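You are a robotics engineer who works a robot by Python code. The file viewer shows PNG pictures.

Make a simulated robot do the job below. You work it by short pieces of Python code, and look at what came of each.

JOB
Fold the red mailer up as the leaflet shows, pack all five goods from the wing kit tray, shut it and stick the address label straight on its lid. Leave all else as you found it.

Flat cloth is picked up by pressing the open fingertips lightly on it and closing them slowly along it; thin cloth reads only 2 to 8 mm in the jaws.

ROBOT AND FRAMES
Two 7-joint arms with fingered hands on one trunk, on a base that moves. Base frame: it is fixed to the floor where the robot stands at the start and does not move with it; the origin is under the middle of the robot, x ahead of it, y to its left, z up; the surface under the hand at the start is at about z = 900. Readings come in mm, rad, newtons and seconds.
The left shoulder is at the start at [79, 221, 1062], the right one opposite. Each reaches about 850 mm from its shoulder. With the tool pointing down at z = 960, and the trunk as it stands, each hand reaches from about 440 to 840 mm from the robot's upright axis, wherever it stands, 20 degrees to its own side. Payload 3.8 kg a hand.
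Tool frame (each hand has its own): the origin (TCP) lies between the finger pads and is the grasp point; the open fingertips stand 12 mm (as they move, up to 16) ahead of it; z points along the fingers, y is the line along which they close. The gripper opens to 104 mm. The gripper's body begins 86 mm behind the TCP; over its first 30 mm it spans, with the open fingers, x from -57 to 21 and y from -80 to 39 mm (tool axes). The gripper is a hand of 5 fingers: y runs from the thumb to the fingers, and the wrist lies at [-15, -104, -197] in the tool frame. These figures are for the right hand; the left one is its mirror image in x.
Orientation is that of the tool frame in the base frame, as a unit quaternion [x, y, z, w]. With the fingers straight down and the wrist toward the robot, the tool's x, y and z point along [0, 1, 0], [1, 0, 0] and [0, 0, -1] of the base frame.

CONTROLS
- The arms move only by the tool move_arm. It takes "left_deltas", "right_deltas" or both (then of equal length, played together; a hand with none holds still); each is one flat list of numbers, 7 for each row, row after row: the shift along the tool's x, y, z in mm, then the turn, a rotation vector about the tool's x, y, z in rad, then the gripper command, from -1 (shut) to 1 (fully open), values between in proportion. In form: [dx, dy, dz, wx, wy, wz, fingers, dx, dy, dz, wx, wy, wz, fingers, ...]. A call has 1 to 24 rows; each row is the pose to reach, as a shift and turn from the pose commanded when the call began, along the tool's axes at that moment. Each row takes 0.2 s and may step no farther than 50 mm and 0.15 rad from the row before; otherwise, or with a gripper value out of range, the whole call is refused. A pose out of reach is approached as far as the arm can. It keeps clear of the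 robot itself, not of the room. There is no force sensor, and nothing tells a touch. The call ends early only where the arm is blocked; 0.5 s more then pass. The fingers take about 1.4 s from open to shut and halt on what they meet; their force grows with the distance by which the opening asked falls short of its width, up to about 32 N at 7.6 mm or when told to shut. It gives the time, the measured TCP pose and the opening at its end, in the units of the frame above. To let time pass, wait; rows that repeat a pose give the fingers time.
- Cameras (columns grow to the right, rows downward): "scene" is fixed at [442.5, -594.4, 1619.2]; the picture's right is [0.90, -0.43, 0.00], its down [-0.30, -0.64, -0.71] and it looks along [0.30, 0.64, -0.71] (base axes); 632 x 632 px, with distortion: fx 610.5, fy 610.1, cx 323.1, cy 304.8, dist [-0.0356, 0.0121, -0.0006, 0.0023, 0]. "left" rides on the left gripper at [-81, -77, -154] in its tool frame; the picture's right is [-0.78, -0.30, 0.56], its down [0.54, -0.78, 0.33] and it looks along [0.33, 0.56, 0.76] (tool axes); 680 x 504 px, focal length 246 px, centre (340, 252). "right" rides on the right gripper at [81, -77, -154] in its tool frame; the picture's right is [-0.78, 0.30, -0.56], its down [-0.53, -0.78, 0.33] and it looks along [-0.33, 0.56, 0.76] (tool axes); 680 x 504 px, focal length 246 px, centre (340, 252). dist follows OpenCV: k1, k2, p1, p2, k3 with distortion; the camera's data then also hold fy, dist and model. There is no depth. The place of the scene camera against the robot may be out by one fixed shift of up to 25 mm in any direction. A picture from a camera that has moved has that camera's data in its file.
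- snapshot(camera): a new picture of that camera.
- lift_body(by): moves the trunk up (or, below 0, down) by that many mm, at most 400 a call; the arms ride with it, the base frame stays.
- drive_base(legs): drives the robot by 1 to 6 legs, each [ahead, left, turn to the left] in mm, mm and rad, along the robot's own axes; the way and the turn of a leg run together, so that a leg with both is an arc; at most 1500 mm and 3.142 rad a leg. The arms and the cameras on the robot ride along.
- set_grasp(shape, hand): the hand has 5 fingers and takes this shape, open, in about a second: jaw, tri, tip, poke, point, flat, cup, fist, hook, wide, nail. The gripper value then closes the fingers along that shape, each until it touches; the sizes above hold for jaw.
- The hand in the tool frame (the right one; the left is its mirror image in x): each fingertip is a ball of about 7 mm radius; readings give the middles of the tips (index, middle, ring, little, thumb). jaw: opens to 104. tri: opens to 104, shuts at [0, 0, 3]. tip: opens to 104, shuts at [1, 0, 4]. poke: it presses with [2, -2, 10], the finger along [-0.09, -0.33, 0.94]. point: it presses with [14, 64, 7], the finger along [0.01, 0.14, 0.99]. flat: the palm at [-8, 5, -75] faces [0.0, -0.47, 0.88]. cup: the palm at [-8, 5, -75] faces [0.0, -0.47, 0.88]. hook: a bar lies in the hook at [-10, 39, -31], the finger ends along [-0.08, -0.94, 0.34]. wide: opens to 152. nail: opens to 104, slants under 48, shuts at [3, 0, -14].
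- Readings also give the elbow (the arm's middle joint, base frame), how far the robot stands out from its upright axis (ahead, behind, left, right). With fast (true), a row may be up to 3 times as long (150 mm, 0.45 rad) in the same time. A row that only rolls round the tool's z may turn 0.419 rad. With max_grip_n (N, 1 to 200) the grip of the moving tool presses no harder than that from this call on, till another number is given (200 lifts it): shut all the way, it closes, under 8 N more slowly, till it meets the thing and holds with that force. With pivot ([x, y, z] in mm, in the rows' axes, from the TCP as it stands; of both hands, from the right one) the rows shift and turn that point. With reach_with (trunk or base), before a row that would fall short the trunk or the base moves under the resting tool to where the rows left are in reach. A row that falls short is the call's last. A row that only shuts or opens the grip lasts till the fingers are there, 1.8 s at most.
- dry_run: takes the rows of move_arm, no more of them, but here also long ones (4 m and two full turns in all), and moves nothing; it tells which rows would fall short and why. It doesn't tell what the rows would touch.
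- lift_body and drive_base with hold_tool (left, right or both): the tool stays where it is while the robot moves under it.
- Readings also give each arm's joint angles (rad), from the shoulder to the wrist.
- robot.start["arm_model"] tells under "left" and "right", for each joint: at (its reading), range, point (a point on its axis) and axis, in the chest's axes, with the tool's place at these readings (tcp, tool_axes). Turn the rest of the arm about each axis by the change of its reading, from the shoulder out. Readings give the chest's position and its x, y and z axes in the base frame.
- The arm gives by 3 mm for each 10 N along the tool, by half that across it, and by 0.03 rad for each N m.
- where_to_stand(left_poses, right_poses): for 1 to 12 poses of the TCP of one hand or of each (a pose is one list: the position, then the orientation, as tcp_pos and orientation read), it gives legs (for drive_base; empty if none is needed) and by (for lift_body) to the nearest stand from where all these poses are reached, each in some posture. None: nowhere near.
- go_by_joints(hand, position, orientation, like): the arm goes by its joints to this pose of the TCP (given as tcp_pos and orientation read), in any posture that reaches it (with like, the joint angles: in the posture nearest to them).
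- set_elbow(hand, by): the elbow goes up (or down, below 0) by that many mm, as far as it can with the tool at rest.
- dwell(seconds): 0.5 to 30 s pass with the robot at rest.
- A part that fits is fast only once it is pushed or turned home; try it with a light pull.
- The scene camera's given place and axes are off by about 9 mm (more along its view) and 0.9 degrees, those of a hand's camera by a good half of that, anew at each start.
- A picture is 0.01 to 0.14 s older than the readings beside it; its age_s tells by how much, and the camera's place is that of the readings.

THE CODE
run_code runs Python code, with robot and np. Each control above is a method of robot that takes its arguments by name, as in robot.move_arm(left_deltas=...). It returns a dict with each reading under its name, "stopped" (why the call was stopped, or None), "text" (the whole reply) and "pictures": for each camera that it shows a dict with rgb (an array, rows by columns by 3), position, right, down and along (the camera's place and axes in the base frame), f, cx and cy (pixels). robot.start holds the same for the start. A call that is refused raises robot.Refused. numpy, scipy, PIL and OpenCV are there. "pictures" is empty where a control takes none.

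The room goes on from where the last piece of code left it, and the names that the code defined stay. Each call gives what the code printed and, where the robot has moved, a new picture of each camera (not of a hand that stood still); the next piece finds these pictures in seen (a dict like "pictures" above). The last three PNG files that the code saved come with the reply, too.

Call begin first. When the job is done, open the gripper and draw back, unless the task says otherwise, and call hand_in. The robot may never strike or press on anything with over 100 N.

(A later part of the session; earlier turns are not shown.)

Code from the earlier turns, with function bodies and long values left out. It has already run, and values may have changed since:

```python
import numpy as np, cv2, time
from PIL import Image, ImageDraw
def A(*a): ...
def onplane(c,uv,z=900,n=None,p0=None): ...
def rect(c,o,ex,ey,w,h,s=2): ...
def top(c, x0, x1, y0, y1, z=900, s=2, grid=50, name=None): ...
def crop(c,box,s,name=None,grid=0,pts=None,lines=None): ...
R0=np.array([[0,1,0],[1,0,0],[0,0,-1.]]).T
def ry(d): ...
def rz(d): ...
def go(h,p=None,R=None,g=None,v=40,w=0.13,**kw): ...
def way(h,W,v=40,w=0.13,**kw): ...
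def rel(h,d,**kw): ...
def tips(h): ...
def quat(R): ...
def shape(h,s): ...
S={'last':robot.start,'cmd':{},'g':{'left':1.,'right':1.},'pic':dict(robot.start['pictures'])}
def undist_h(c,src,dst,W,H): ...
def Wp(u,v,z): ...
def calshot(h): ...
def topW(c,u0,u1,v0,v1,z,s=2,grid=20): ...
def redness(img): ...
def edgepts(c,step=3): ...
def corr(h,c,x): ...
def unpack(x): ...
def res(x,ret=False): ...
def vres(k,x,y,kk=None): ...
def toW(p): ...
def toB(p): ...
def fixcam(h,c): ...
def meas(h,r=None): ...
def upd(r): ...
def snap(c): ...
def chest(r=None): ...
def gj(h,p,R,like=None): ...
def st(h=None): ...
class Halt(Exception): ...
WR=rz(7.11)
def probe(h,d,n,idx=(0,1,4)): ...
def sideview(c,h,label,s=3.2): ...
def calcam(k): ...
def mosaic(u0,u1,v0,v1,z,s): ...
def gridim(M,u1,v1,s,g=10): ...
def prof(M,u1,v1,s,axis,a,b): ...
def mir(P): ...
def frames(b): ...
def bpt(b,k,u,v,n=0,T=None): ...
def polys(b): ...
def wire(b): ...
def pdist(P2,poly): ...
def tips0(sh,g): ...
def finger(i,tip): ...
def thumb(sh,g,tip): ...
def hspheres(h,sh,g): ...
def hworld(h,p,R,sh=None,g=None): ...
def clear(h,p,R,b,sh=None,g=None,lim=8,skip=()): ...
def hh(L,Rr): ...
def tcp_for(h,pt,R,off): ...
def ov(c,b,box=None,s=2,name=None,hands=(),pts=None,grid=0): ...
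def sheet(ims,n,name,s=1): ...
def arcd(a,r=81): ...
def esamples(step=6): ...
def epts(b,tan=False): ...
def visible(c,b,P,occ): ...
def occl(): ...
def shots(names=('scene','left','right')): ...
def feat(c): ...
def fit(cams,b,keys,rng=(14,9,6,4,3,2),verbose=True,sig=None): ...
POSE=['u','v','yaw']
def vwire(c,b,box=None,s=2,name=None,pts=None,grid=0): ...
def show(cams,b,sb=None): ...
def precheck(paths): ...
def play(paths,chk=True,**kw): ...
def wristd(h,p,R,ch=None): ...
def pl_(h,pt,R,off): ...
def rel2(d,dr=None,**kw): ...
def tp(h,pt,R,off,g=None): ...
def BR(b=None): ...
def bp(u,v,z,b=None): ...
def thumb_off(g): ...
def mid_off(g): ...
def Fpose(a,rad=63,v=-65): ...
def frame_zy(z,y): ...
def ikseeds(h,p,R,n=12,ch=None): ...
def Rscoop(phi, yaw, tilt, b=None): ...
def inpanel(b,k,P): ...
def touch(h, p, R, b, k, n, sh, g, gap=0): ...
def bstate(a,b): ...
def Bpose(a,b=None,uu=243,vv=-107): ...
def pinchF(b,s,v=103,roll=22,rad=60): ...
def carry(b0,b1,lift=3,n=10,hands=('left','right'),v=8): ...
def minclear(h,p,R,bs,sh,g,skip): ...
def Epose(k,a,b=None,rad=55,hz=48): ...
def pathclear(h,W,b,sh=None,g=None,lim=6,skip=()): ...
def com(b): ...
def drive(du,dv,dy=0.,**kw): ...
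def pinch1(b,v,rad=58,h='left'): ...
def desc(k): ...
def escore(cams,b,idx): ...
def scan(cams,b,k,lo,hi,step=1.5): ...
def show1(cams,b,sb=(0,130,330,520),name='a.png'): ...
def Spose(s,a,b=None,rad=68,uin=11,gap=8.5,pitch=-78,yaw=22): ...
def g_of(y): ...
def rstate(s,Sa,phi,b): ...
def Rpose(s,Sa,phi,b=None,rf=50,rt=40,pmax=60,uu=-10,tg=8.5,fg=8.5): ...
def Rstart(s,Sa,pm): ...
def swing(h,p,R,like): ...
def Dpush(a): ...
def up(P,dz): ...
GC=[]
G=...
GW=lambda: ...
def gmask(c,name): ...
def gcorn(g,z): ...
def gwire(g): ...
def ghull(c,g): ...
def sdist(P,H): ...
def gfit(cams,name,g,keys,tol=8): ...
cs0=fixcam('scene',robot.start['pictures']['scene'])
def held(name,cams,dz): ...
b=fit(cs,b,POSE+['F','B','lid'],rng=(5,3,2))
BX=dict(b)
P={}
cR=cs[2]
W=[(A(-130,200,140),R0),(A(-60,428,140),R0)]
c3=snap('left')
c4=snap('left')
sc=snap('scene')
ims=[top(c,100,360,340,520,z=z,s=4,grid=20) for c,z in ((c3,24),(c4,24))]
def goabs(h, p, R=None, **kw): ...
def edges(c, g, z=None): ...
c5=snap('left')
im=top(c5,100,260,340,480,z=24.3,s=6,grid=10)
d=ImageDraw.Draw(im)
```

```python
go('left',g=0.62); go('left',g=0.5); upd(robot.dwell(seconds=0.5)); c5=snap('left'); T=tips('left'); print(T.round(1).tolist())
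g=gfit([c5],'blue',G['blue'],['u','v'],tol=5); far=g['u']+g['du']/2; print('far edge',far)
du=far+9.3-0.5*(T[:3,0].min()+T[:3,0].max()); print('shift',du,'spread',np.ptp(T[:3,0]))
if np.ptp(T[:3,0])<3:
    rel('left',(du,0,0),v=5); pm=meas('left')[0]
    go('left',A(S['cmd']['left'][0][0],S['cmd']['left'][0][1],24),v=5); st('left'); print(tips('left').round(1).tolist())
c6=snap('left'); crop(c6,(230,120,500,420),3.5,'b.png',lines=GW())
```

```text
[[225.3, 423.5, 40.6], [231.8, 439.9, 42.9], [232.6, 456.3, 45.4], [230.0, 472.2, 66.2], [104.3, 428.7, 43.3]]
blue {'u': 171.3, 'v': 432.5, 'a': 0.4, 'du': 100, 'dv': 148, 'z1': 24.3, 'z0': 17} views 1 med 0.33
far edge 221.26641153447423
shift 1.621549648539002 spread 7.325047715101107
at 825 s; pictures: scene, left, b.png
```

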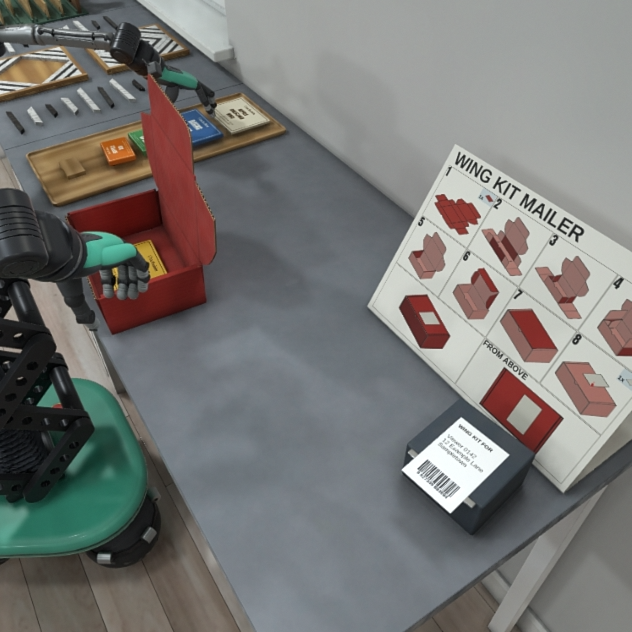

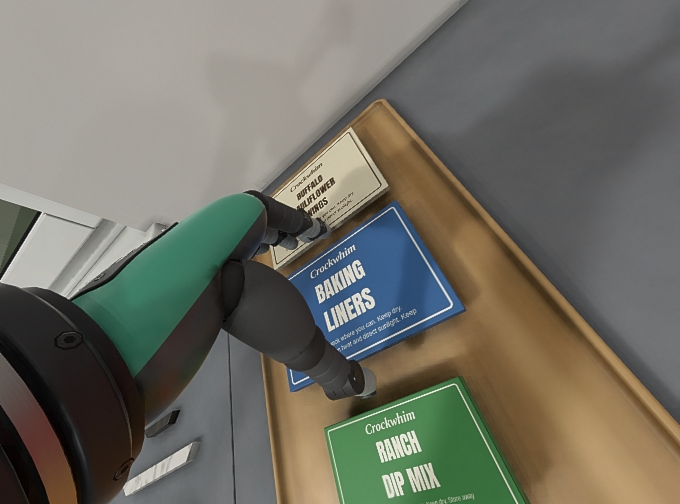

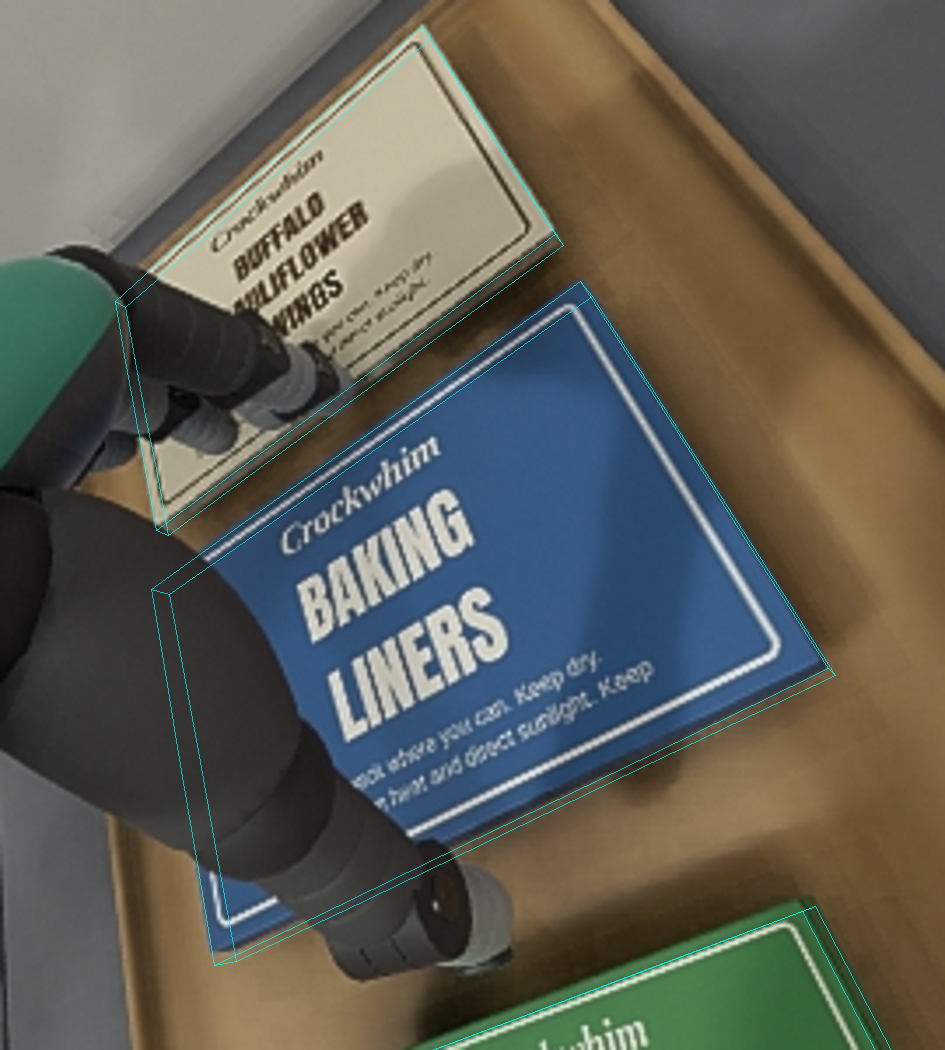

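```python
go('left',g=0.8,max_grip_n=200); upd(robot.dwell(seconds=0.5)); print(S['last']['left_fingertips'])
shape('left','wide'); print(S['last']['left_fingertips'])
for g_ in (0.7,0.5,0.44):
    go('left',g=g_); upd(robot.dwell(seconds=0.5)); print(g_,S['last']['left_fingertips'])
```

```text
[[-6.3, 74.6, -8.2], [11.2, 76.0, -7.1], [27.0, 76.9, -10.5], [43.6, 70.6, -29.1], [-0.1, -75.8, -9.4]]
[[-6.2, 81.6, -14.3], [11.1, 82.9, -12.6], [26.9, 83.0, -16.8], [46.2, 77.4, -38.0], [-0.6, -83.0, -14.4]]
0.7 [[-6.4, 71.8, -4.9], [11.2, 71.5, -4.3], [27.4, 72.2, -7.5], [44.0, 68.9, -28.0], [-0.5, -72.6, -5.4]]
0.5 [[-5.8, 63.4, 0.3], [11.2, 63.5, 1.7], [26.6, 64.8, -2.3], [43.4, 61.9, -22.5], [0.1, -65.6, -1.4]]
0.44 [[-6.2, 61.6, 2.1], [11.7, 60.8, 3.4], [26.4, 62.5, -1.9], [42.8, 60.7, -20.8], [0.7, -62.5, 0.3]]
at 833 s; pictures: scene, left
```

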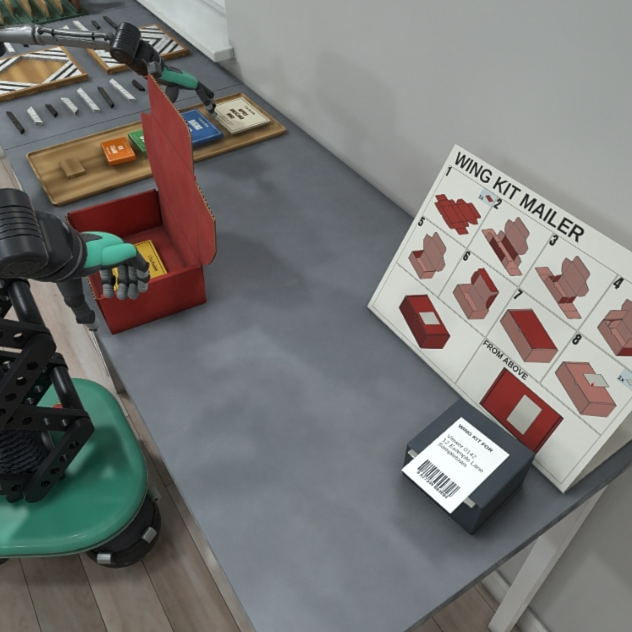

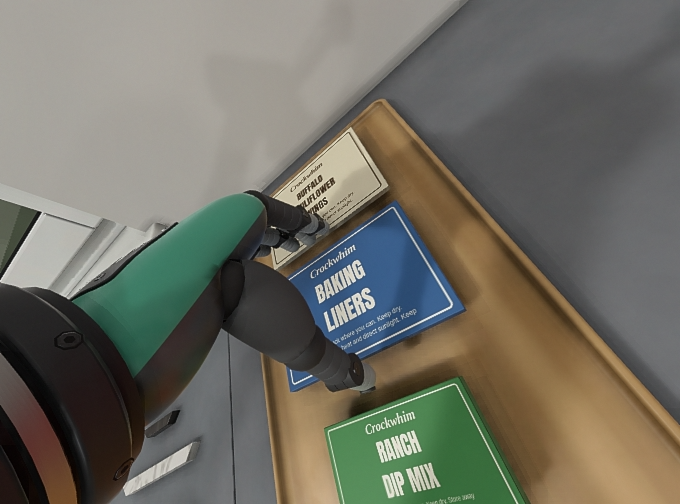

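```python
c5=snap('left'); T=tips('left'); print(T.round(1).tolist())
far=221.8; du=far+9.0-0.5*(T[:3,0].min()+T[:3,0].max()); print('shift',du,'spread',np.ptp(T[:3,0]))
rel('left',(du,1.5,0),v=5)
go('left',A(S['cmd']['left'][0][0],S['cmd']['left'][0][1],24.3),v=4); st('left'); print(tips('left').round(1).tolist())
c6=snap('left'); crop(c6,(230,120,500,420),3.5,'b.png',lines=GW())
```

```text
[[229.8, 422.7, 41.1], [229.0, 440.6, 39.7], [230.6, 455.3, 45.0], [228.7, 471.8, 63.8], [105.7, 429.4, 42.5]]
shift 1.0187492765225272 spread 1.6581879280764724
left wide p [168.8 429.4  24.3] err [ 0.   1.2 -0. ] [-0.2 -0.2  0.1] w 107.8 q [ 1.56  0.87 -1.53  1.65  0.98 -1.08  0.92] elb [-193.  656.  242.]
[[230.5, 423.3, 22.4], [229.6, 441.2, 21.0], [231.3, 455.9, 26.3], [229.4, 472.4, 45.1], [106.3, 430.0, 23.8]]
at 835 s; pictures: scene, left, b.png
```

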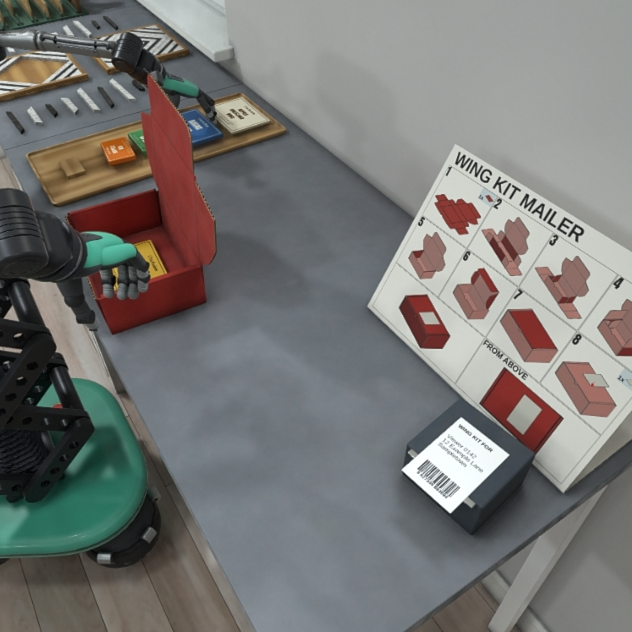

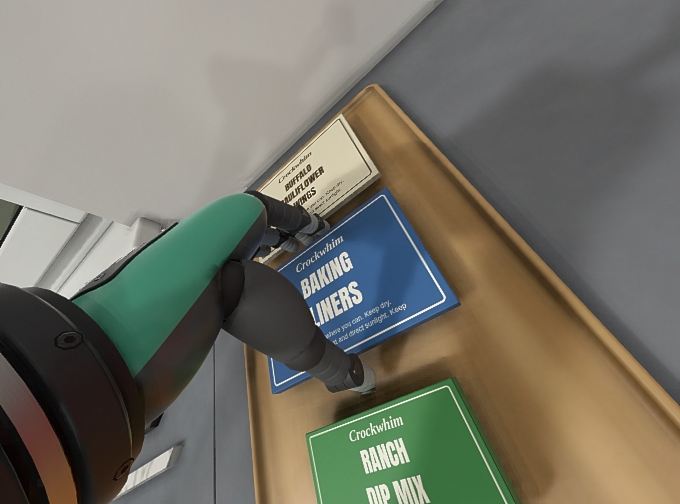

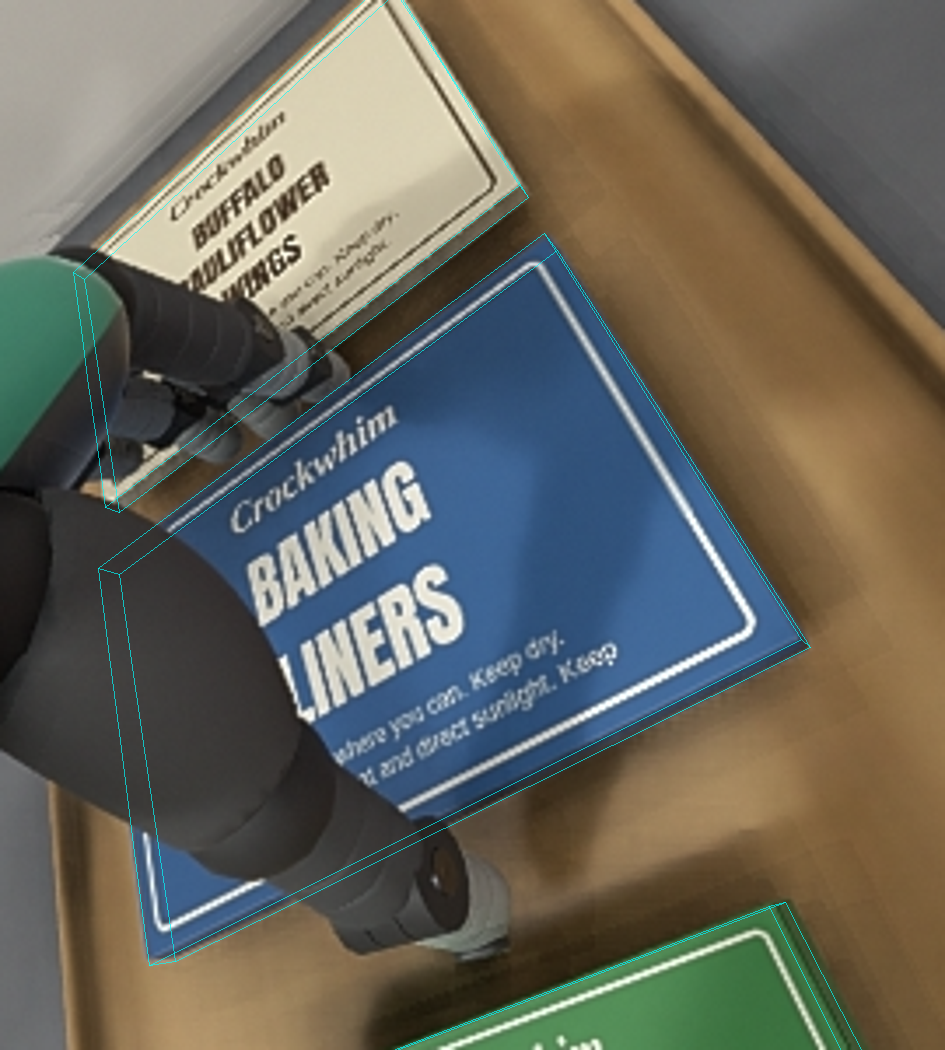

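```python
rel('left',(0,0,-1),v=4); pg=meas('left')[0]
go('left',g=-1,max_grip_n=11); upd(robot.dwell(seconds=1.5)); print(S['last']['left_width'],tips('left').round(1).tolist())
rel('left',(0,0,10),v=4); rel('left',(0,0,25),v=10); st('left'); print(tips('left').round(1).tolist())
c2=snap('left'); off,ya=held('blue',[c2,snap('scene')],35)
sheet([crop(c6,(230,120,500,420),3.3),crop(c2,(230,120,500,420),3.3)],2,'b.png')
```

```text
96.0 [[221.6, 421.9, 18.6], [221.2, 439.7, 19.0], [221.0, 456.3, 23.1], [218.3, 471.5, 38.0], [109.2, 428.2, 20.5]]
left wide p [170.  428.6  56.8] err [ 1.2  0.3 -1.5] [-0.2 -0.1  0.1] w 94.2 q [ 1.6   0.87 -1.49  1.65  1.03 -1.14  0.89] elb [-186.  656.  253.]
[[223.2, 422.3, 52.7], [222.7, 440.1, 53.0], [222.6, 456.7, 57.1], [219.9, 471.9, 72.0], [111.5, 428.3, 55.0]]
blue {'u': 167.9, 'v': 434.1, 'a': -0.7, 'du': 100, 'dv': 148, 'z1': 59.3, 'z0': 52} views 2 med 0.50
in hand [ 5.5 -2.1  4.8] yaw -0.8
at 840 s; pictures: scene, left, b.png
```

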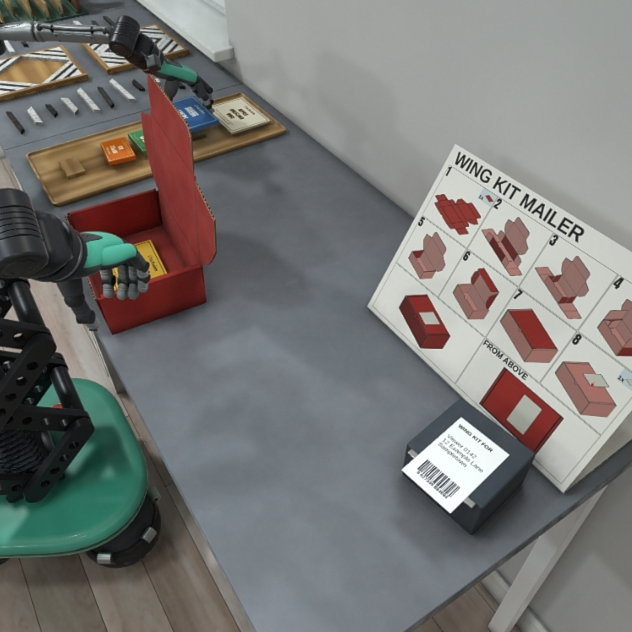

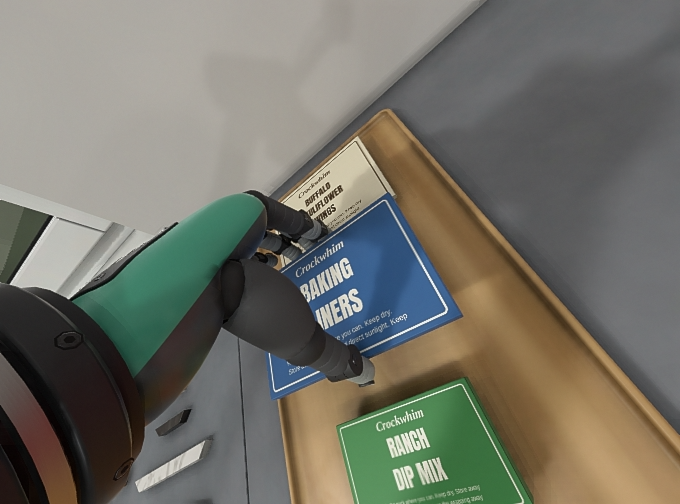

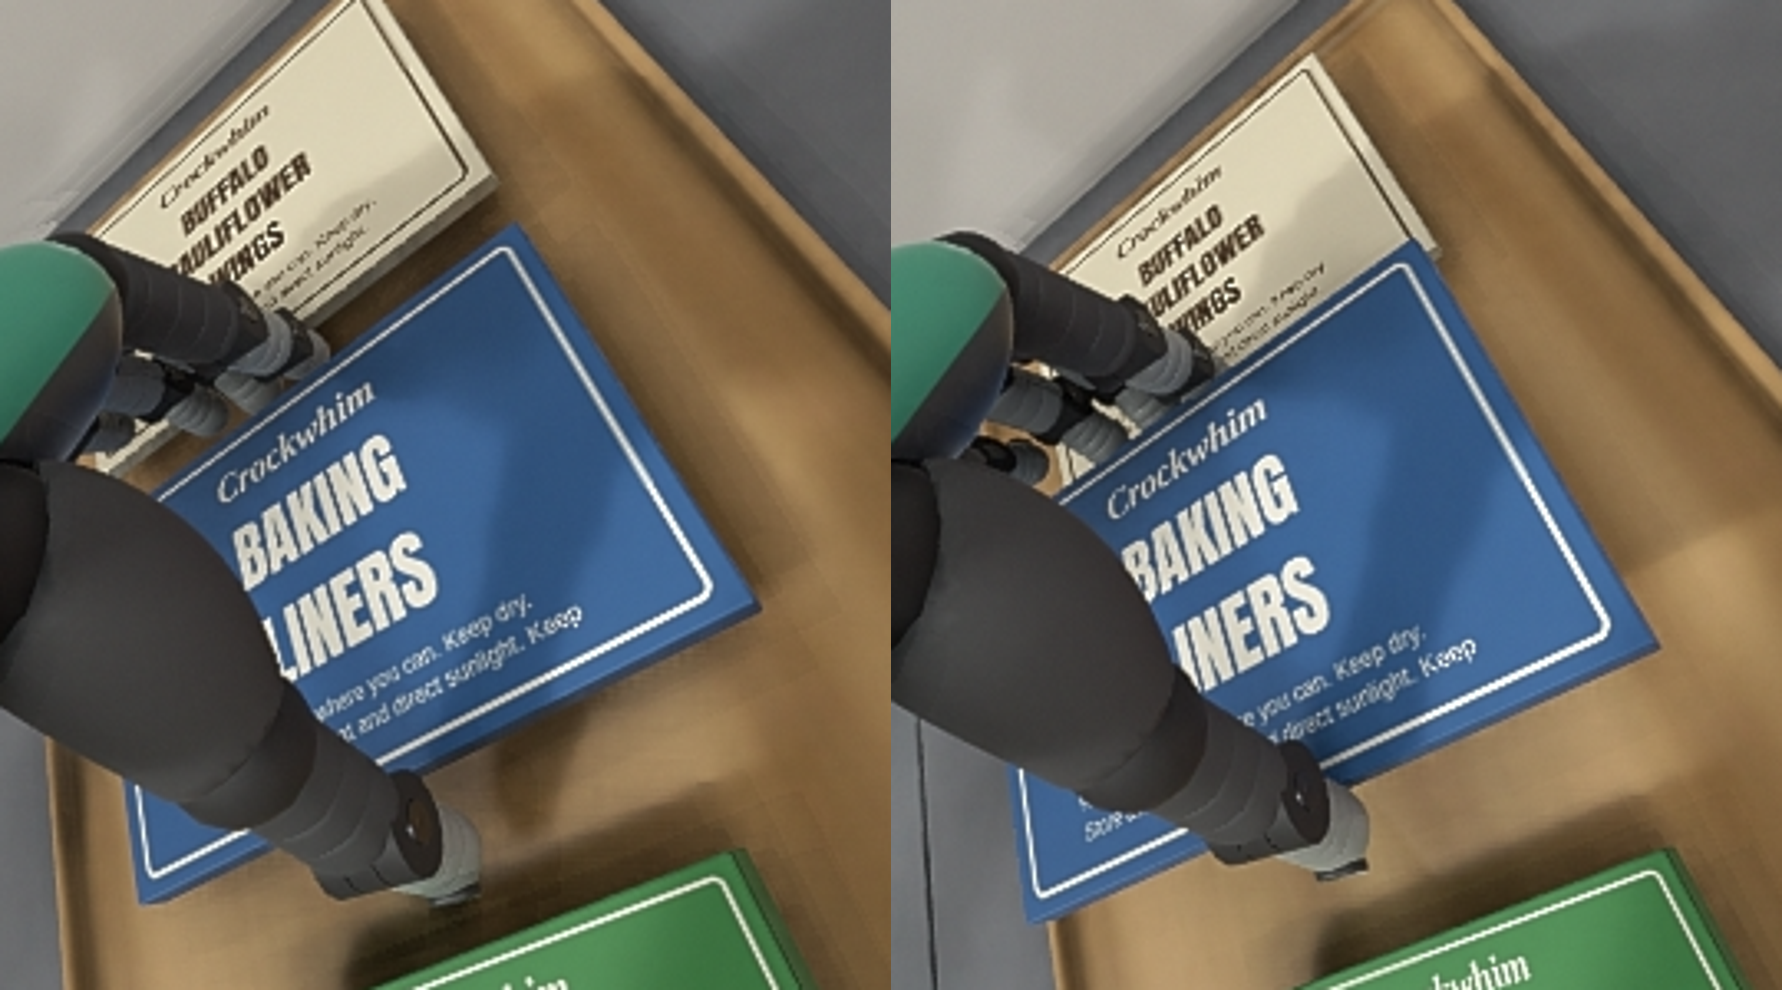

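```python
off[2]=6.3
def tobox(off,ya,zb,uu=0,vv=0,back=172):
    global b,BX
    pc=S['cmd']['left'][0]; go('left',A(pc[0],pc[1],135),v=20)
    if back: drive(-back,0)
    Rp=BR()@rz(-ya)@R0; pp=bp(uu,vv,zb)-Rp@off
    W=[(A(-125,400,135),R0),(A(-130,200,135),Rp),(A(pp[0]-4,pp[1],135),Rp)]
    print(pathclear('left',W,b,'jaw',1,lim=20)); way('left',W,v=25)
    print(S['last']['left_width'],clear('left',pp,Rp,b,'jaw',1,lim=15)); return pp,Rp
pp,Rp=tobox(off,ya,16.5,uu=-2)
cs=shots(); b=fit(cs,b,POSE+['F','B','lid'],rng=(5,3,2)); BX=dict(b); print(pp,tips('left').round(1).tolist())
```

```text
chest [-613.  232.  270.] hd -0.3
{}
100.3 {'base': ('idx3', 8.3), 'F': ('th3', 14.5), 'B': ('mid2', 9.5), 'table': ('idx3', 10.1)}
fit u=-116.8 v=22.1 yaw=-5.2 F=86.2 B=87.2 lid=-3.3 rms 0.16
[-118.253   16.151   22.8  ] [[-71.0, 6.3, 131.3], [-69.7, 24.0, 130.7], [-68.2, 40.5, 134.4], [-69.8, 55.6, 150.6], [-181.3, 21.3, 132.7]]
at 848 s; pictures: scene, right, left
```

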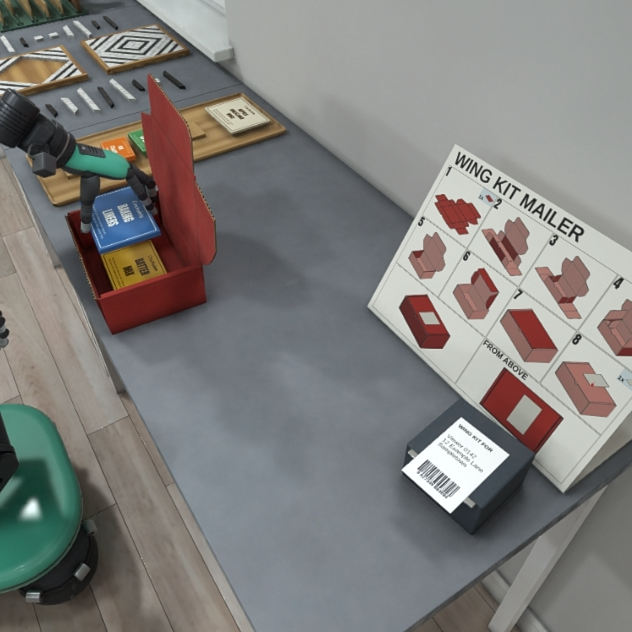

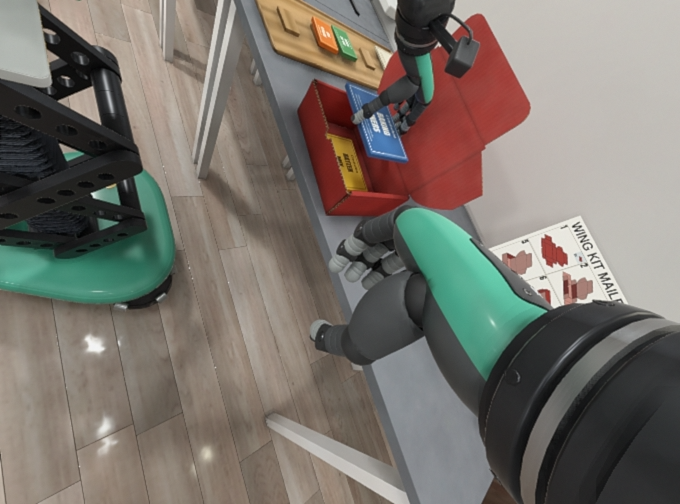

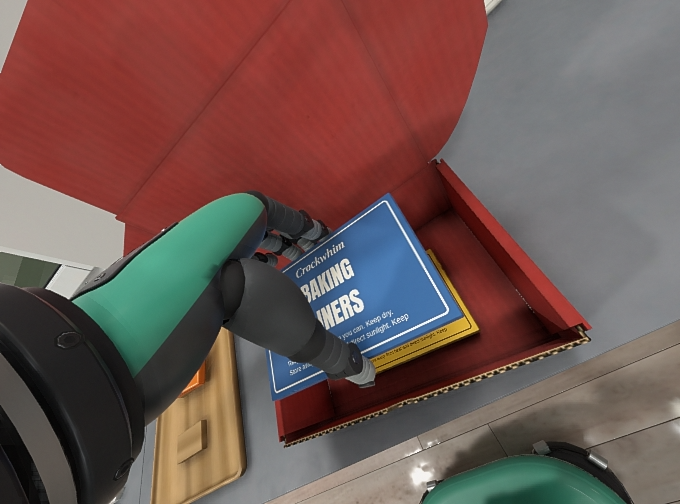

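```python
def setdown(pp,Rp,gopen=0.5):
    go('left',pp+A(0,0,20),Rp,v=18); go('left',pp+A(0,0,0.5),v=5); st('left')
    go('left',g=gopen,max_grip_n=200); upd(robot.dwell(seconds=0.6)); print(S['last']['left_fingertips'])
    rel('left',(0,0,20),v=8); go('left',A(pp[0]-5,pp[1],140),v=25)
setdown(pp+A(0.5,0,0),Rp)
c7=snap('left'); crop(c7,(230,130,620,460),3,'b.png')
P['blue']=gfit([c7,snap('scene')],'blue',dict(G['blue'],u=b['u']-2,v=b['v'],a=b['yaw'],z0=16,z1=23.5),['u','v','a'],tol=8)
W=[(A(-130,200,140),R0),(A(-60,428,140),R0)]
way('left',W); shape('left','wide'); drive(172,0)
print(wristd('left',A(292,428,80),R0))
go('left',A(292,427,75),R0,0.7); go('left',g=0.52); upd(robot.dwell(seconds=0.5)); c3=snap('left'); st('left'); print(S['last']['left_fingertips'])
top(c3,200,400,340,520,z=22,s=5,grid=10,name='a.png')
```

```text
left wide p [-118.8   15.3   27.6] err [-1.1 -0.8  4.3] [-0.  -0.3 -0.2] w 100.6 q [ 1.6  -0.22 -1.61  1.22  0.85 -1.41  1.43] elb [-296.  361.  240.]
[[-6.1, 60.1, 2.4], [11.5, 64.8, 2.6], [27.1, 63.4, -2.1], [42.8, 62.5, -21.5], [0.1, -63.2, -0.7]]
blue {'u': -121.0, 'v': 21.1, 'a': -5.5, 'du': 100, 'dv': 148, 'z1': 23.5, 'z0': 16} views 2 med 0.57
chest [-444.  230.  269.] hd -0.4
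592
left wide p [290.2 425.7  74.5] err [-1.8 -1.3 -0.5] [-0.1  0.1 -0.4] w 116.5 q [ 1.66  0.43 -1.45  0.84  1.2  -1.03  0.48] elb [-128.  549.  255.]
[[-6.3, 64.0, -1.4], [10.8, 65.5, 1.0], [27.8, 64.7, -2.9], [42.4, 62.6, -22.4], [-0.8, -65.4, -1.8]]
at 864 s; pictures: scene, right, left, b.png, a.png
```

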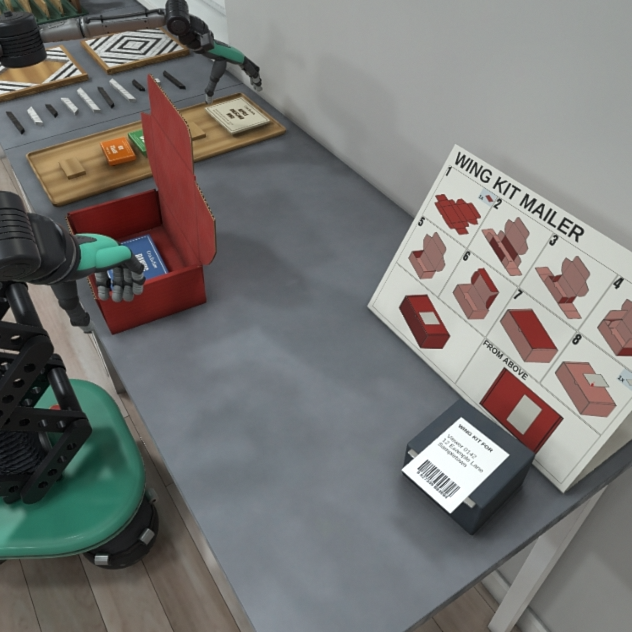

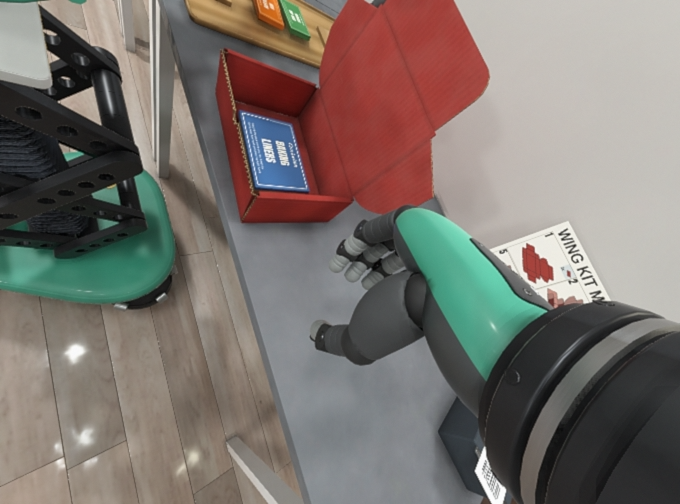

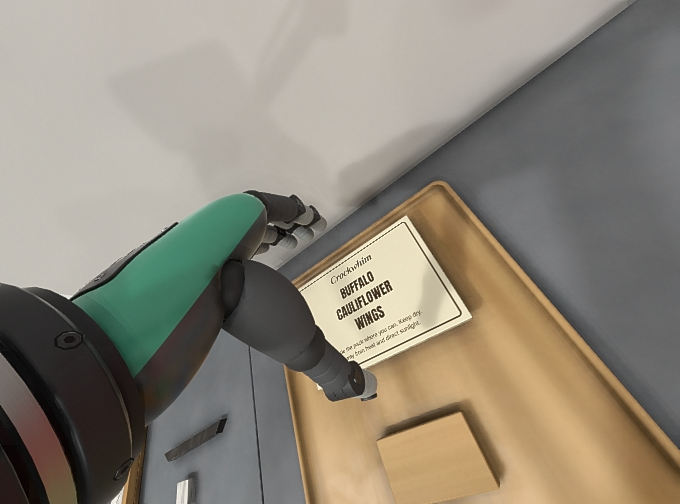

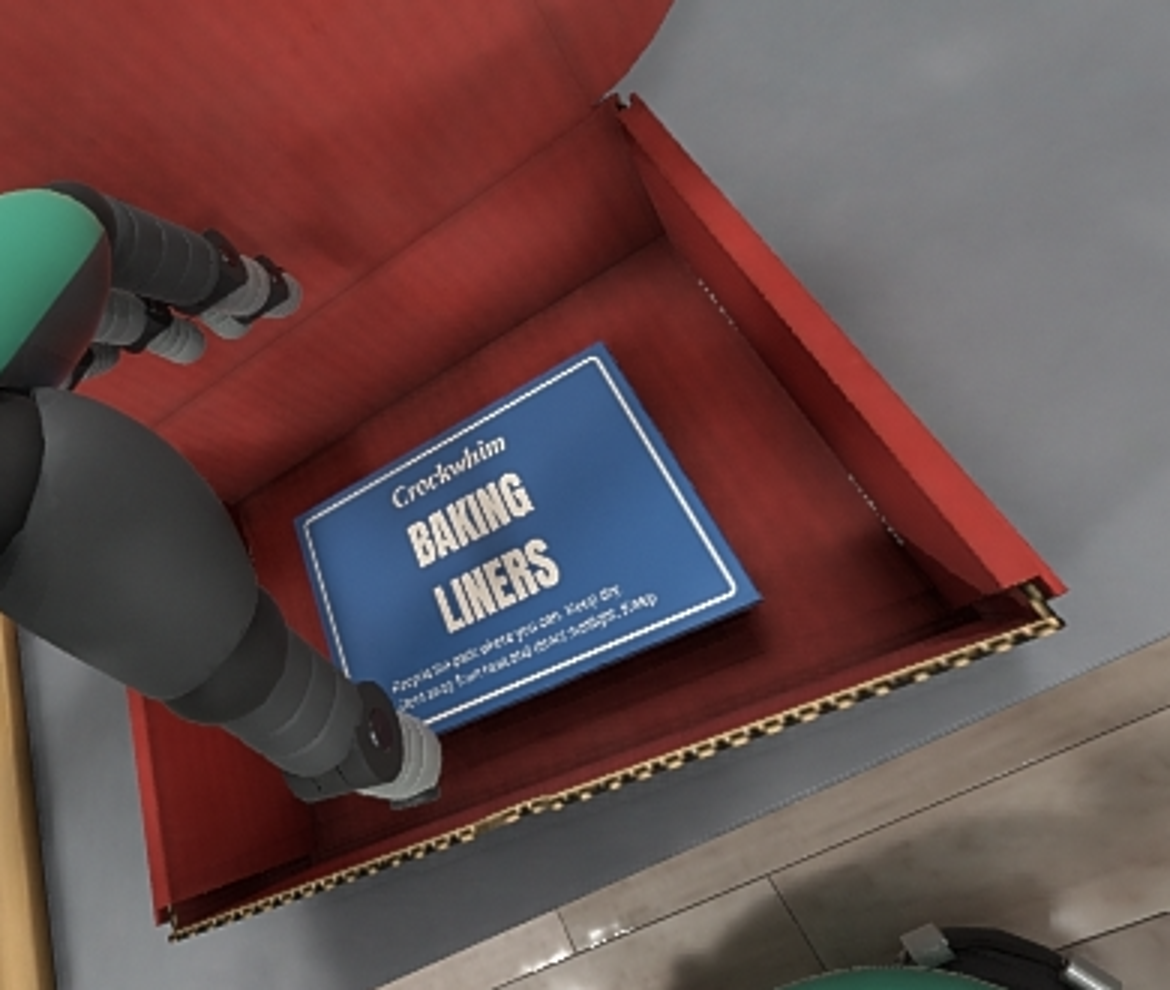

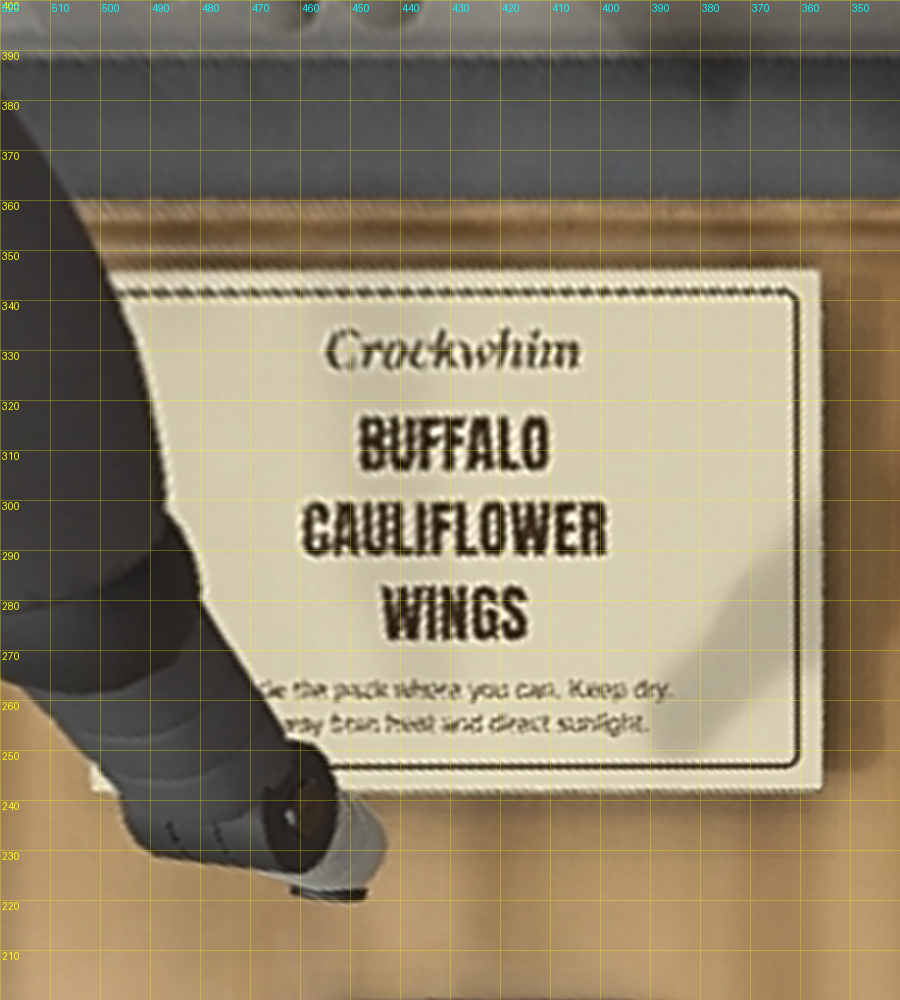

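```python
for n in G: G[n]['z0']=15.3
G['cream'].update(u=294.5,v=429.3,du=104,dv=146,z1=20.4,a=0); 
Rg=ry(-1.5)@R0
goabs('left',A(292,426,40),Rg,v=12); c5=snap('left'); T=tips('left'); print(T.round(1).tolist(),meas('left')[0])
g=gfit([c5],'cream',G['cream'],['u','v'],tol=5); far=g['u']+g['du']/2
du=far+10.5-0.5*(T[:3,0].min()+T[:3,0].max()); print('far',far,'shift',du,'spread',np.ptp(T[:3,0]))
rel('left',(np.clip(du,-3,3),0,0),v=5)
go('left',A(S['cmd']['left'][0][0],S['cmd']['left'][0][1],20.3),v=4); st('left'); print(tips('left').round(1).tolist())
c6=snap('left'); crop(c6,(230,120,500,420),3.5,'b.png',lines=gwire(g))
```

```text
[[356.9, 420.4, 44.4], [358.6, 437.5, 42.1], [357.7, 454.5, 46.1], [355.2, 469.0, 65.5], [227.6, 426.6, 41.1]] [293.007 427.017  41.2  ]
cream {'u': 293.9, 'v': 431.2, 'a': 0, 'du': 104, 'dv': 146, 'z1': 20.4, 'z0': 15.3} views 1 med 0.71
far 345.9041042236061 shift -1.3315288711253856 spread 1.6568101273117009
left wide p [291.2 427.1  19.7] err [-1.2 -0.2 -0.6] [ 0.2 -0.1 -0.3] w 116.5 q [ 1.57  0.44 -1.5   0.85  1.15 -0.91  0.53] elb [-129.  550.  238.]
[[355.1, 420.5, 22.9], [356.8, 437.6, 20.6], [355.9, 454.6, 24.6], [353.4, 469.1, 44.0], [225.8, 426.7, 19.6]]
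at 868 s; pictures: scene, left, b.png
```

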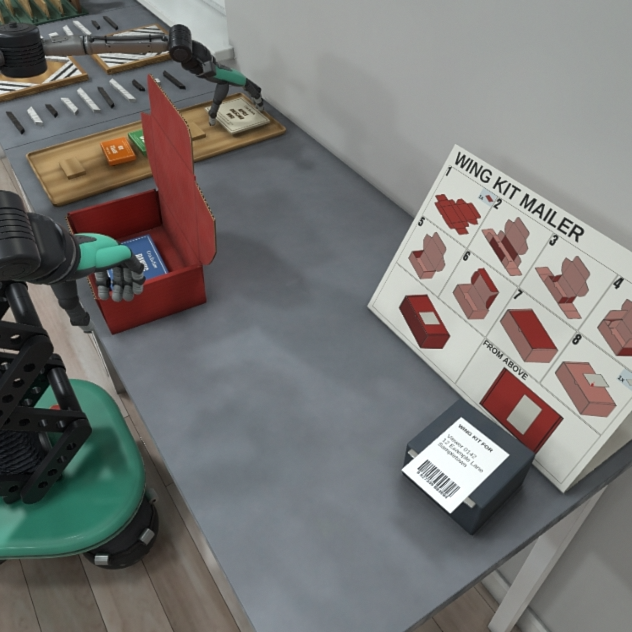

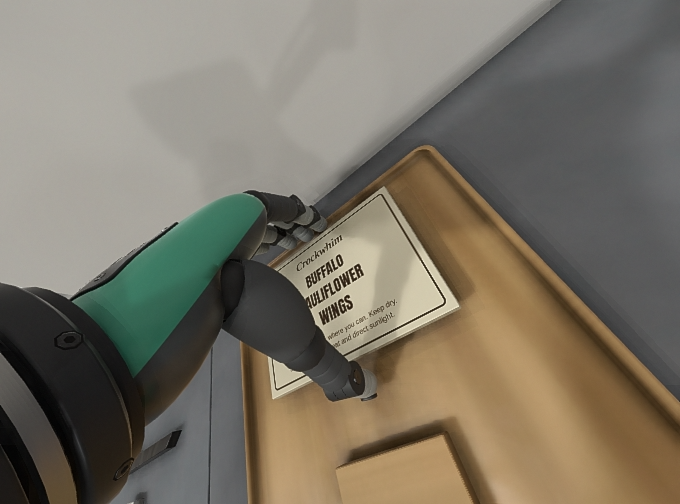

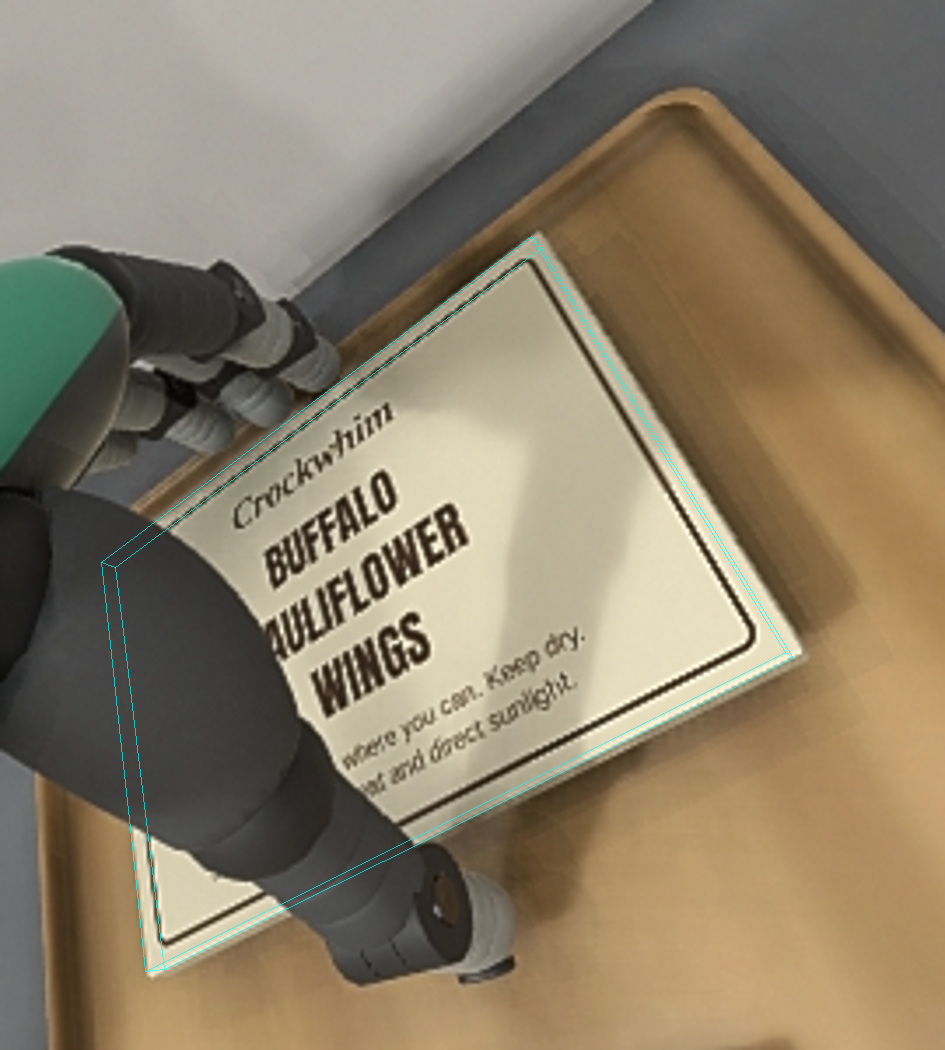

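```python
G['cream'].update(u=293.5,v=430,du=105,dv=148); pg=meas('left')[0]
go('left',g=-1,max_grip_n=10); upd(robot.dwell(seconds=1.5)); print(S['last']['left_width'],tips('left').round(1).tolist())
rel('left',(-1,0,8),v=3); print(tips('left').round(1).tolist()); c1=snap('left')
rel('left',(-3,0,17),v=8); st('left'); print(tips('left').round(1).tolist())
c2=snap('left'); off,ya=held('cream',[c2,snap('scene')],25)
sheet([crop(c1,(230,120,500,420),3.3),crop(c2,(230,120,500,420),3.3)],2,'b.png')
```

```text
98.6 [[350.2, 421.7, 20.2], [349.4, 438.8, 18.1], [349.2, 456.2, 22.7], [343.8, 470.1, 38.2], [234.7, 428.6, 17.2]]
[[349.2, 421.6, 26.8], [349.6, 438.0, 25.5], [349.5, 455.0, 29.5], [342.9, 469.6, 45.6], [231.9, 427.3, 24.6]]
left wide p [287.5 427.3  46.3] err [-1. -0.  1.] [ 0.2 -0.1 -0.3] w 99.4 q [ 1.61  0.47 -1.48  0.91  1.15 -0.96  0.54] elb [-130.  551.  246.]
[[346.1, 420.8, 45.0], [345.9, 437.9, 43.7], [345.3, 454.2, 48.6], [339.1, 469.5, 63.8], [230.0, 427.6, 42.6]]
cream {'u': 288.0, 'v': 431.6, 'a': 1.3, 'du': 105, 'dv': 148, 'z1': 45.4, 'z0': 40.3} views 2 med 0.70
in hand [4.3 0.3 6. ] yaw 1.6
at 872 s; pictures: scene, left, b.png
```

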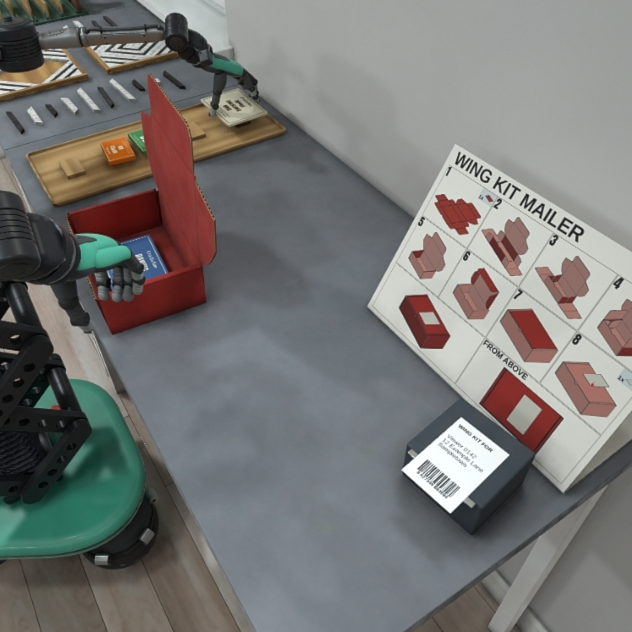

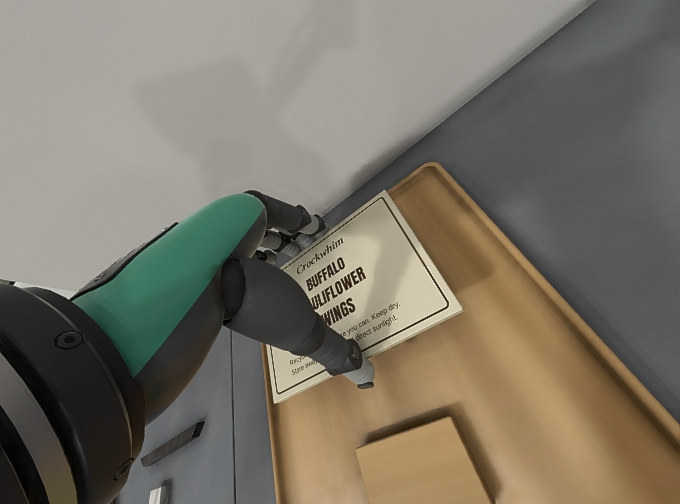

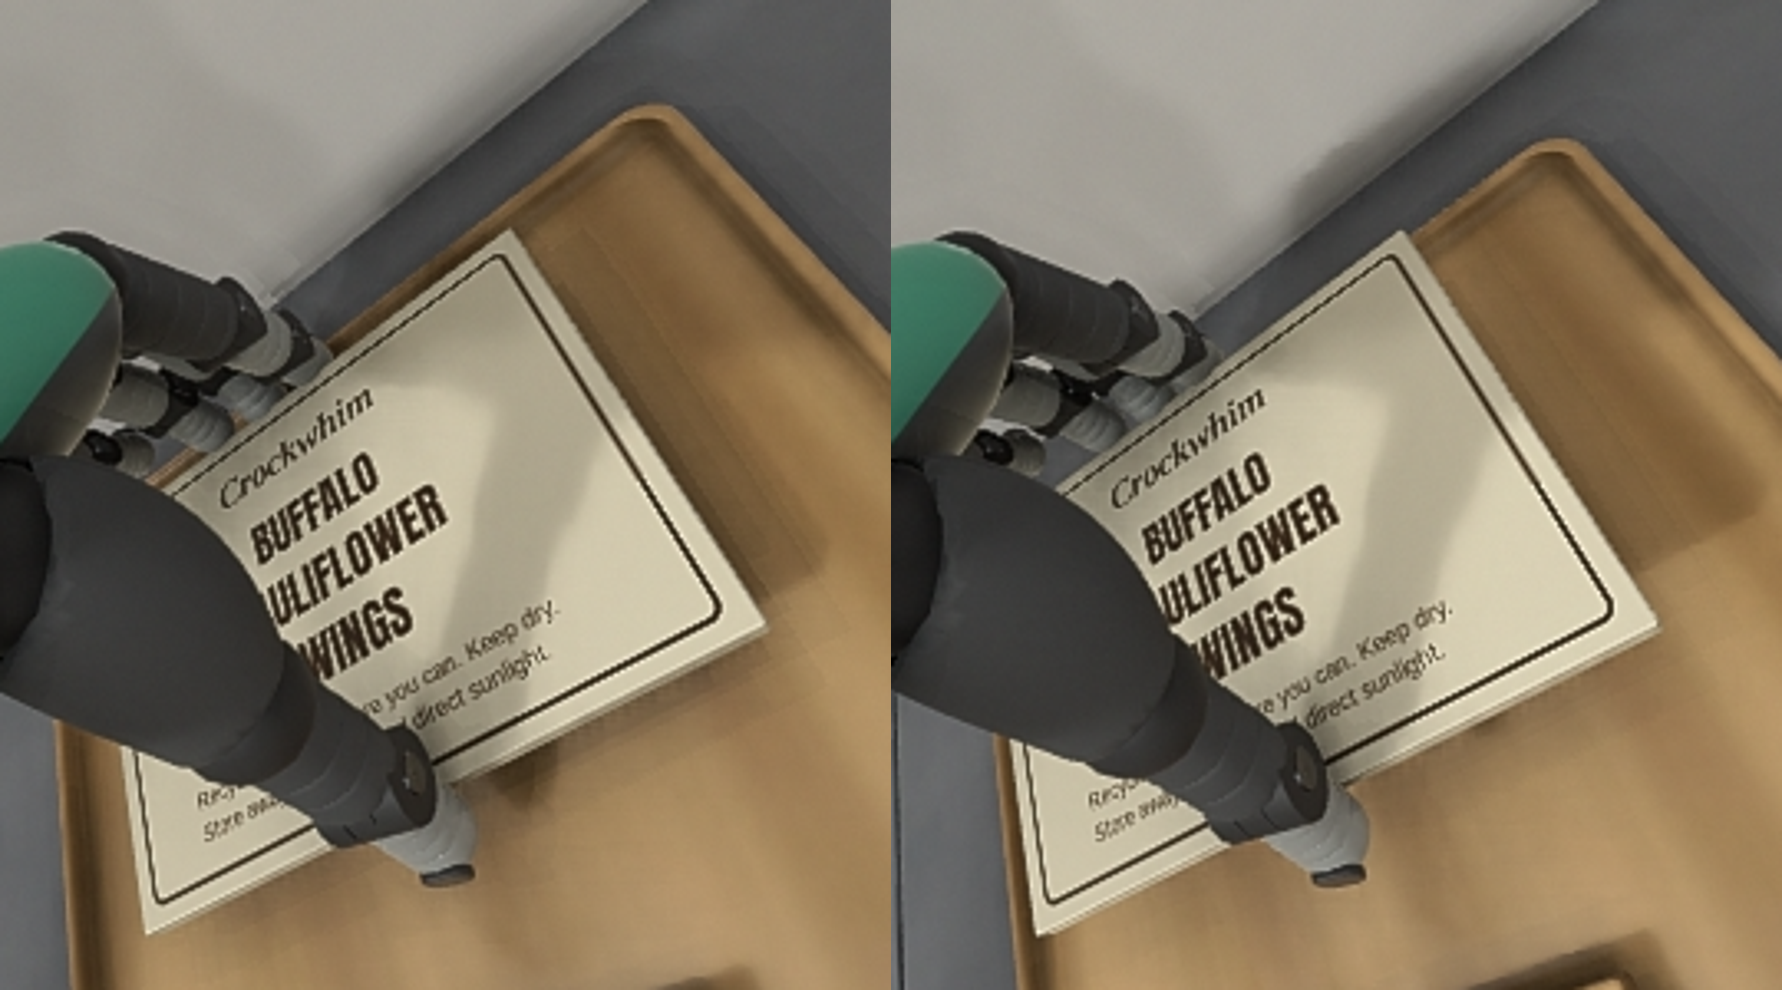

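```python
off[2]=4.7
go('left',A(240,427,110),v=15)
pp,Rp=tobox(off,ya-0.3,26.8,uu=-2)
Rp=BR()@rz(-ya+0.3)@ry(-1.5)@R0
cs=shots(); b=fit(cs,b,POSE+['F','B','lid'],rng=(5,3,2)); BX=dict(b); print(pp,tips('left').round(1).tolist())
```

```text
chest [-613.  233.  268.] hd -0.6
{}
98.8 {'F': ('th3', 12.7), 'B': ('mid2', 11.8)}
fit u=-116.7 v=22.6 yaw=-5.2 F=85.6 B=87.3 lid=-3.4 rms 0.17
[-119.527   17.993   31.5  ] [[-64.0, 4.1, 132.4], [-64.2, 20.9, 131.8], [-62.3, 38.3, 136.0], [-65.9, 53.2, 151.8], [-179.7, 21.7, 134.5]]
at 883 s; pictures: scene, right, left
```

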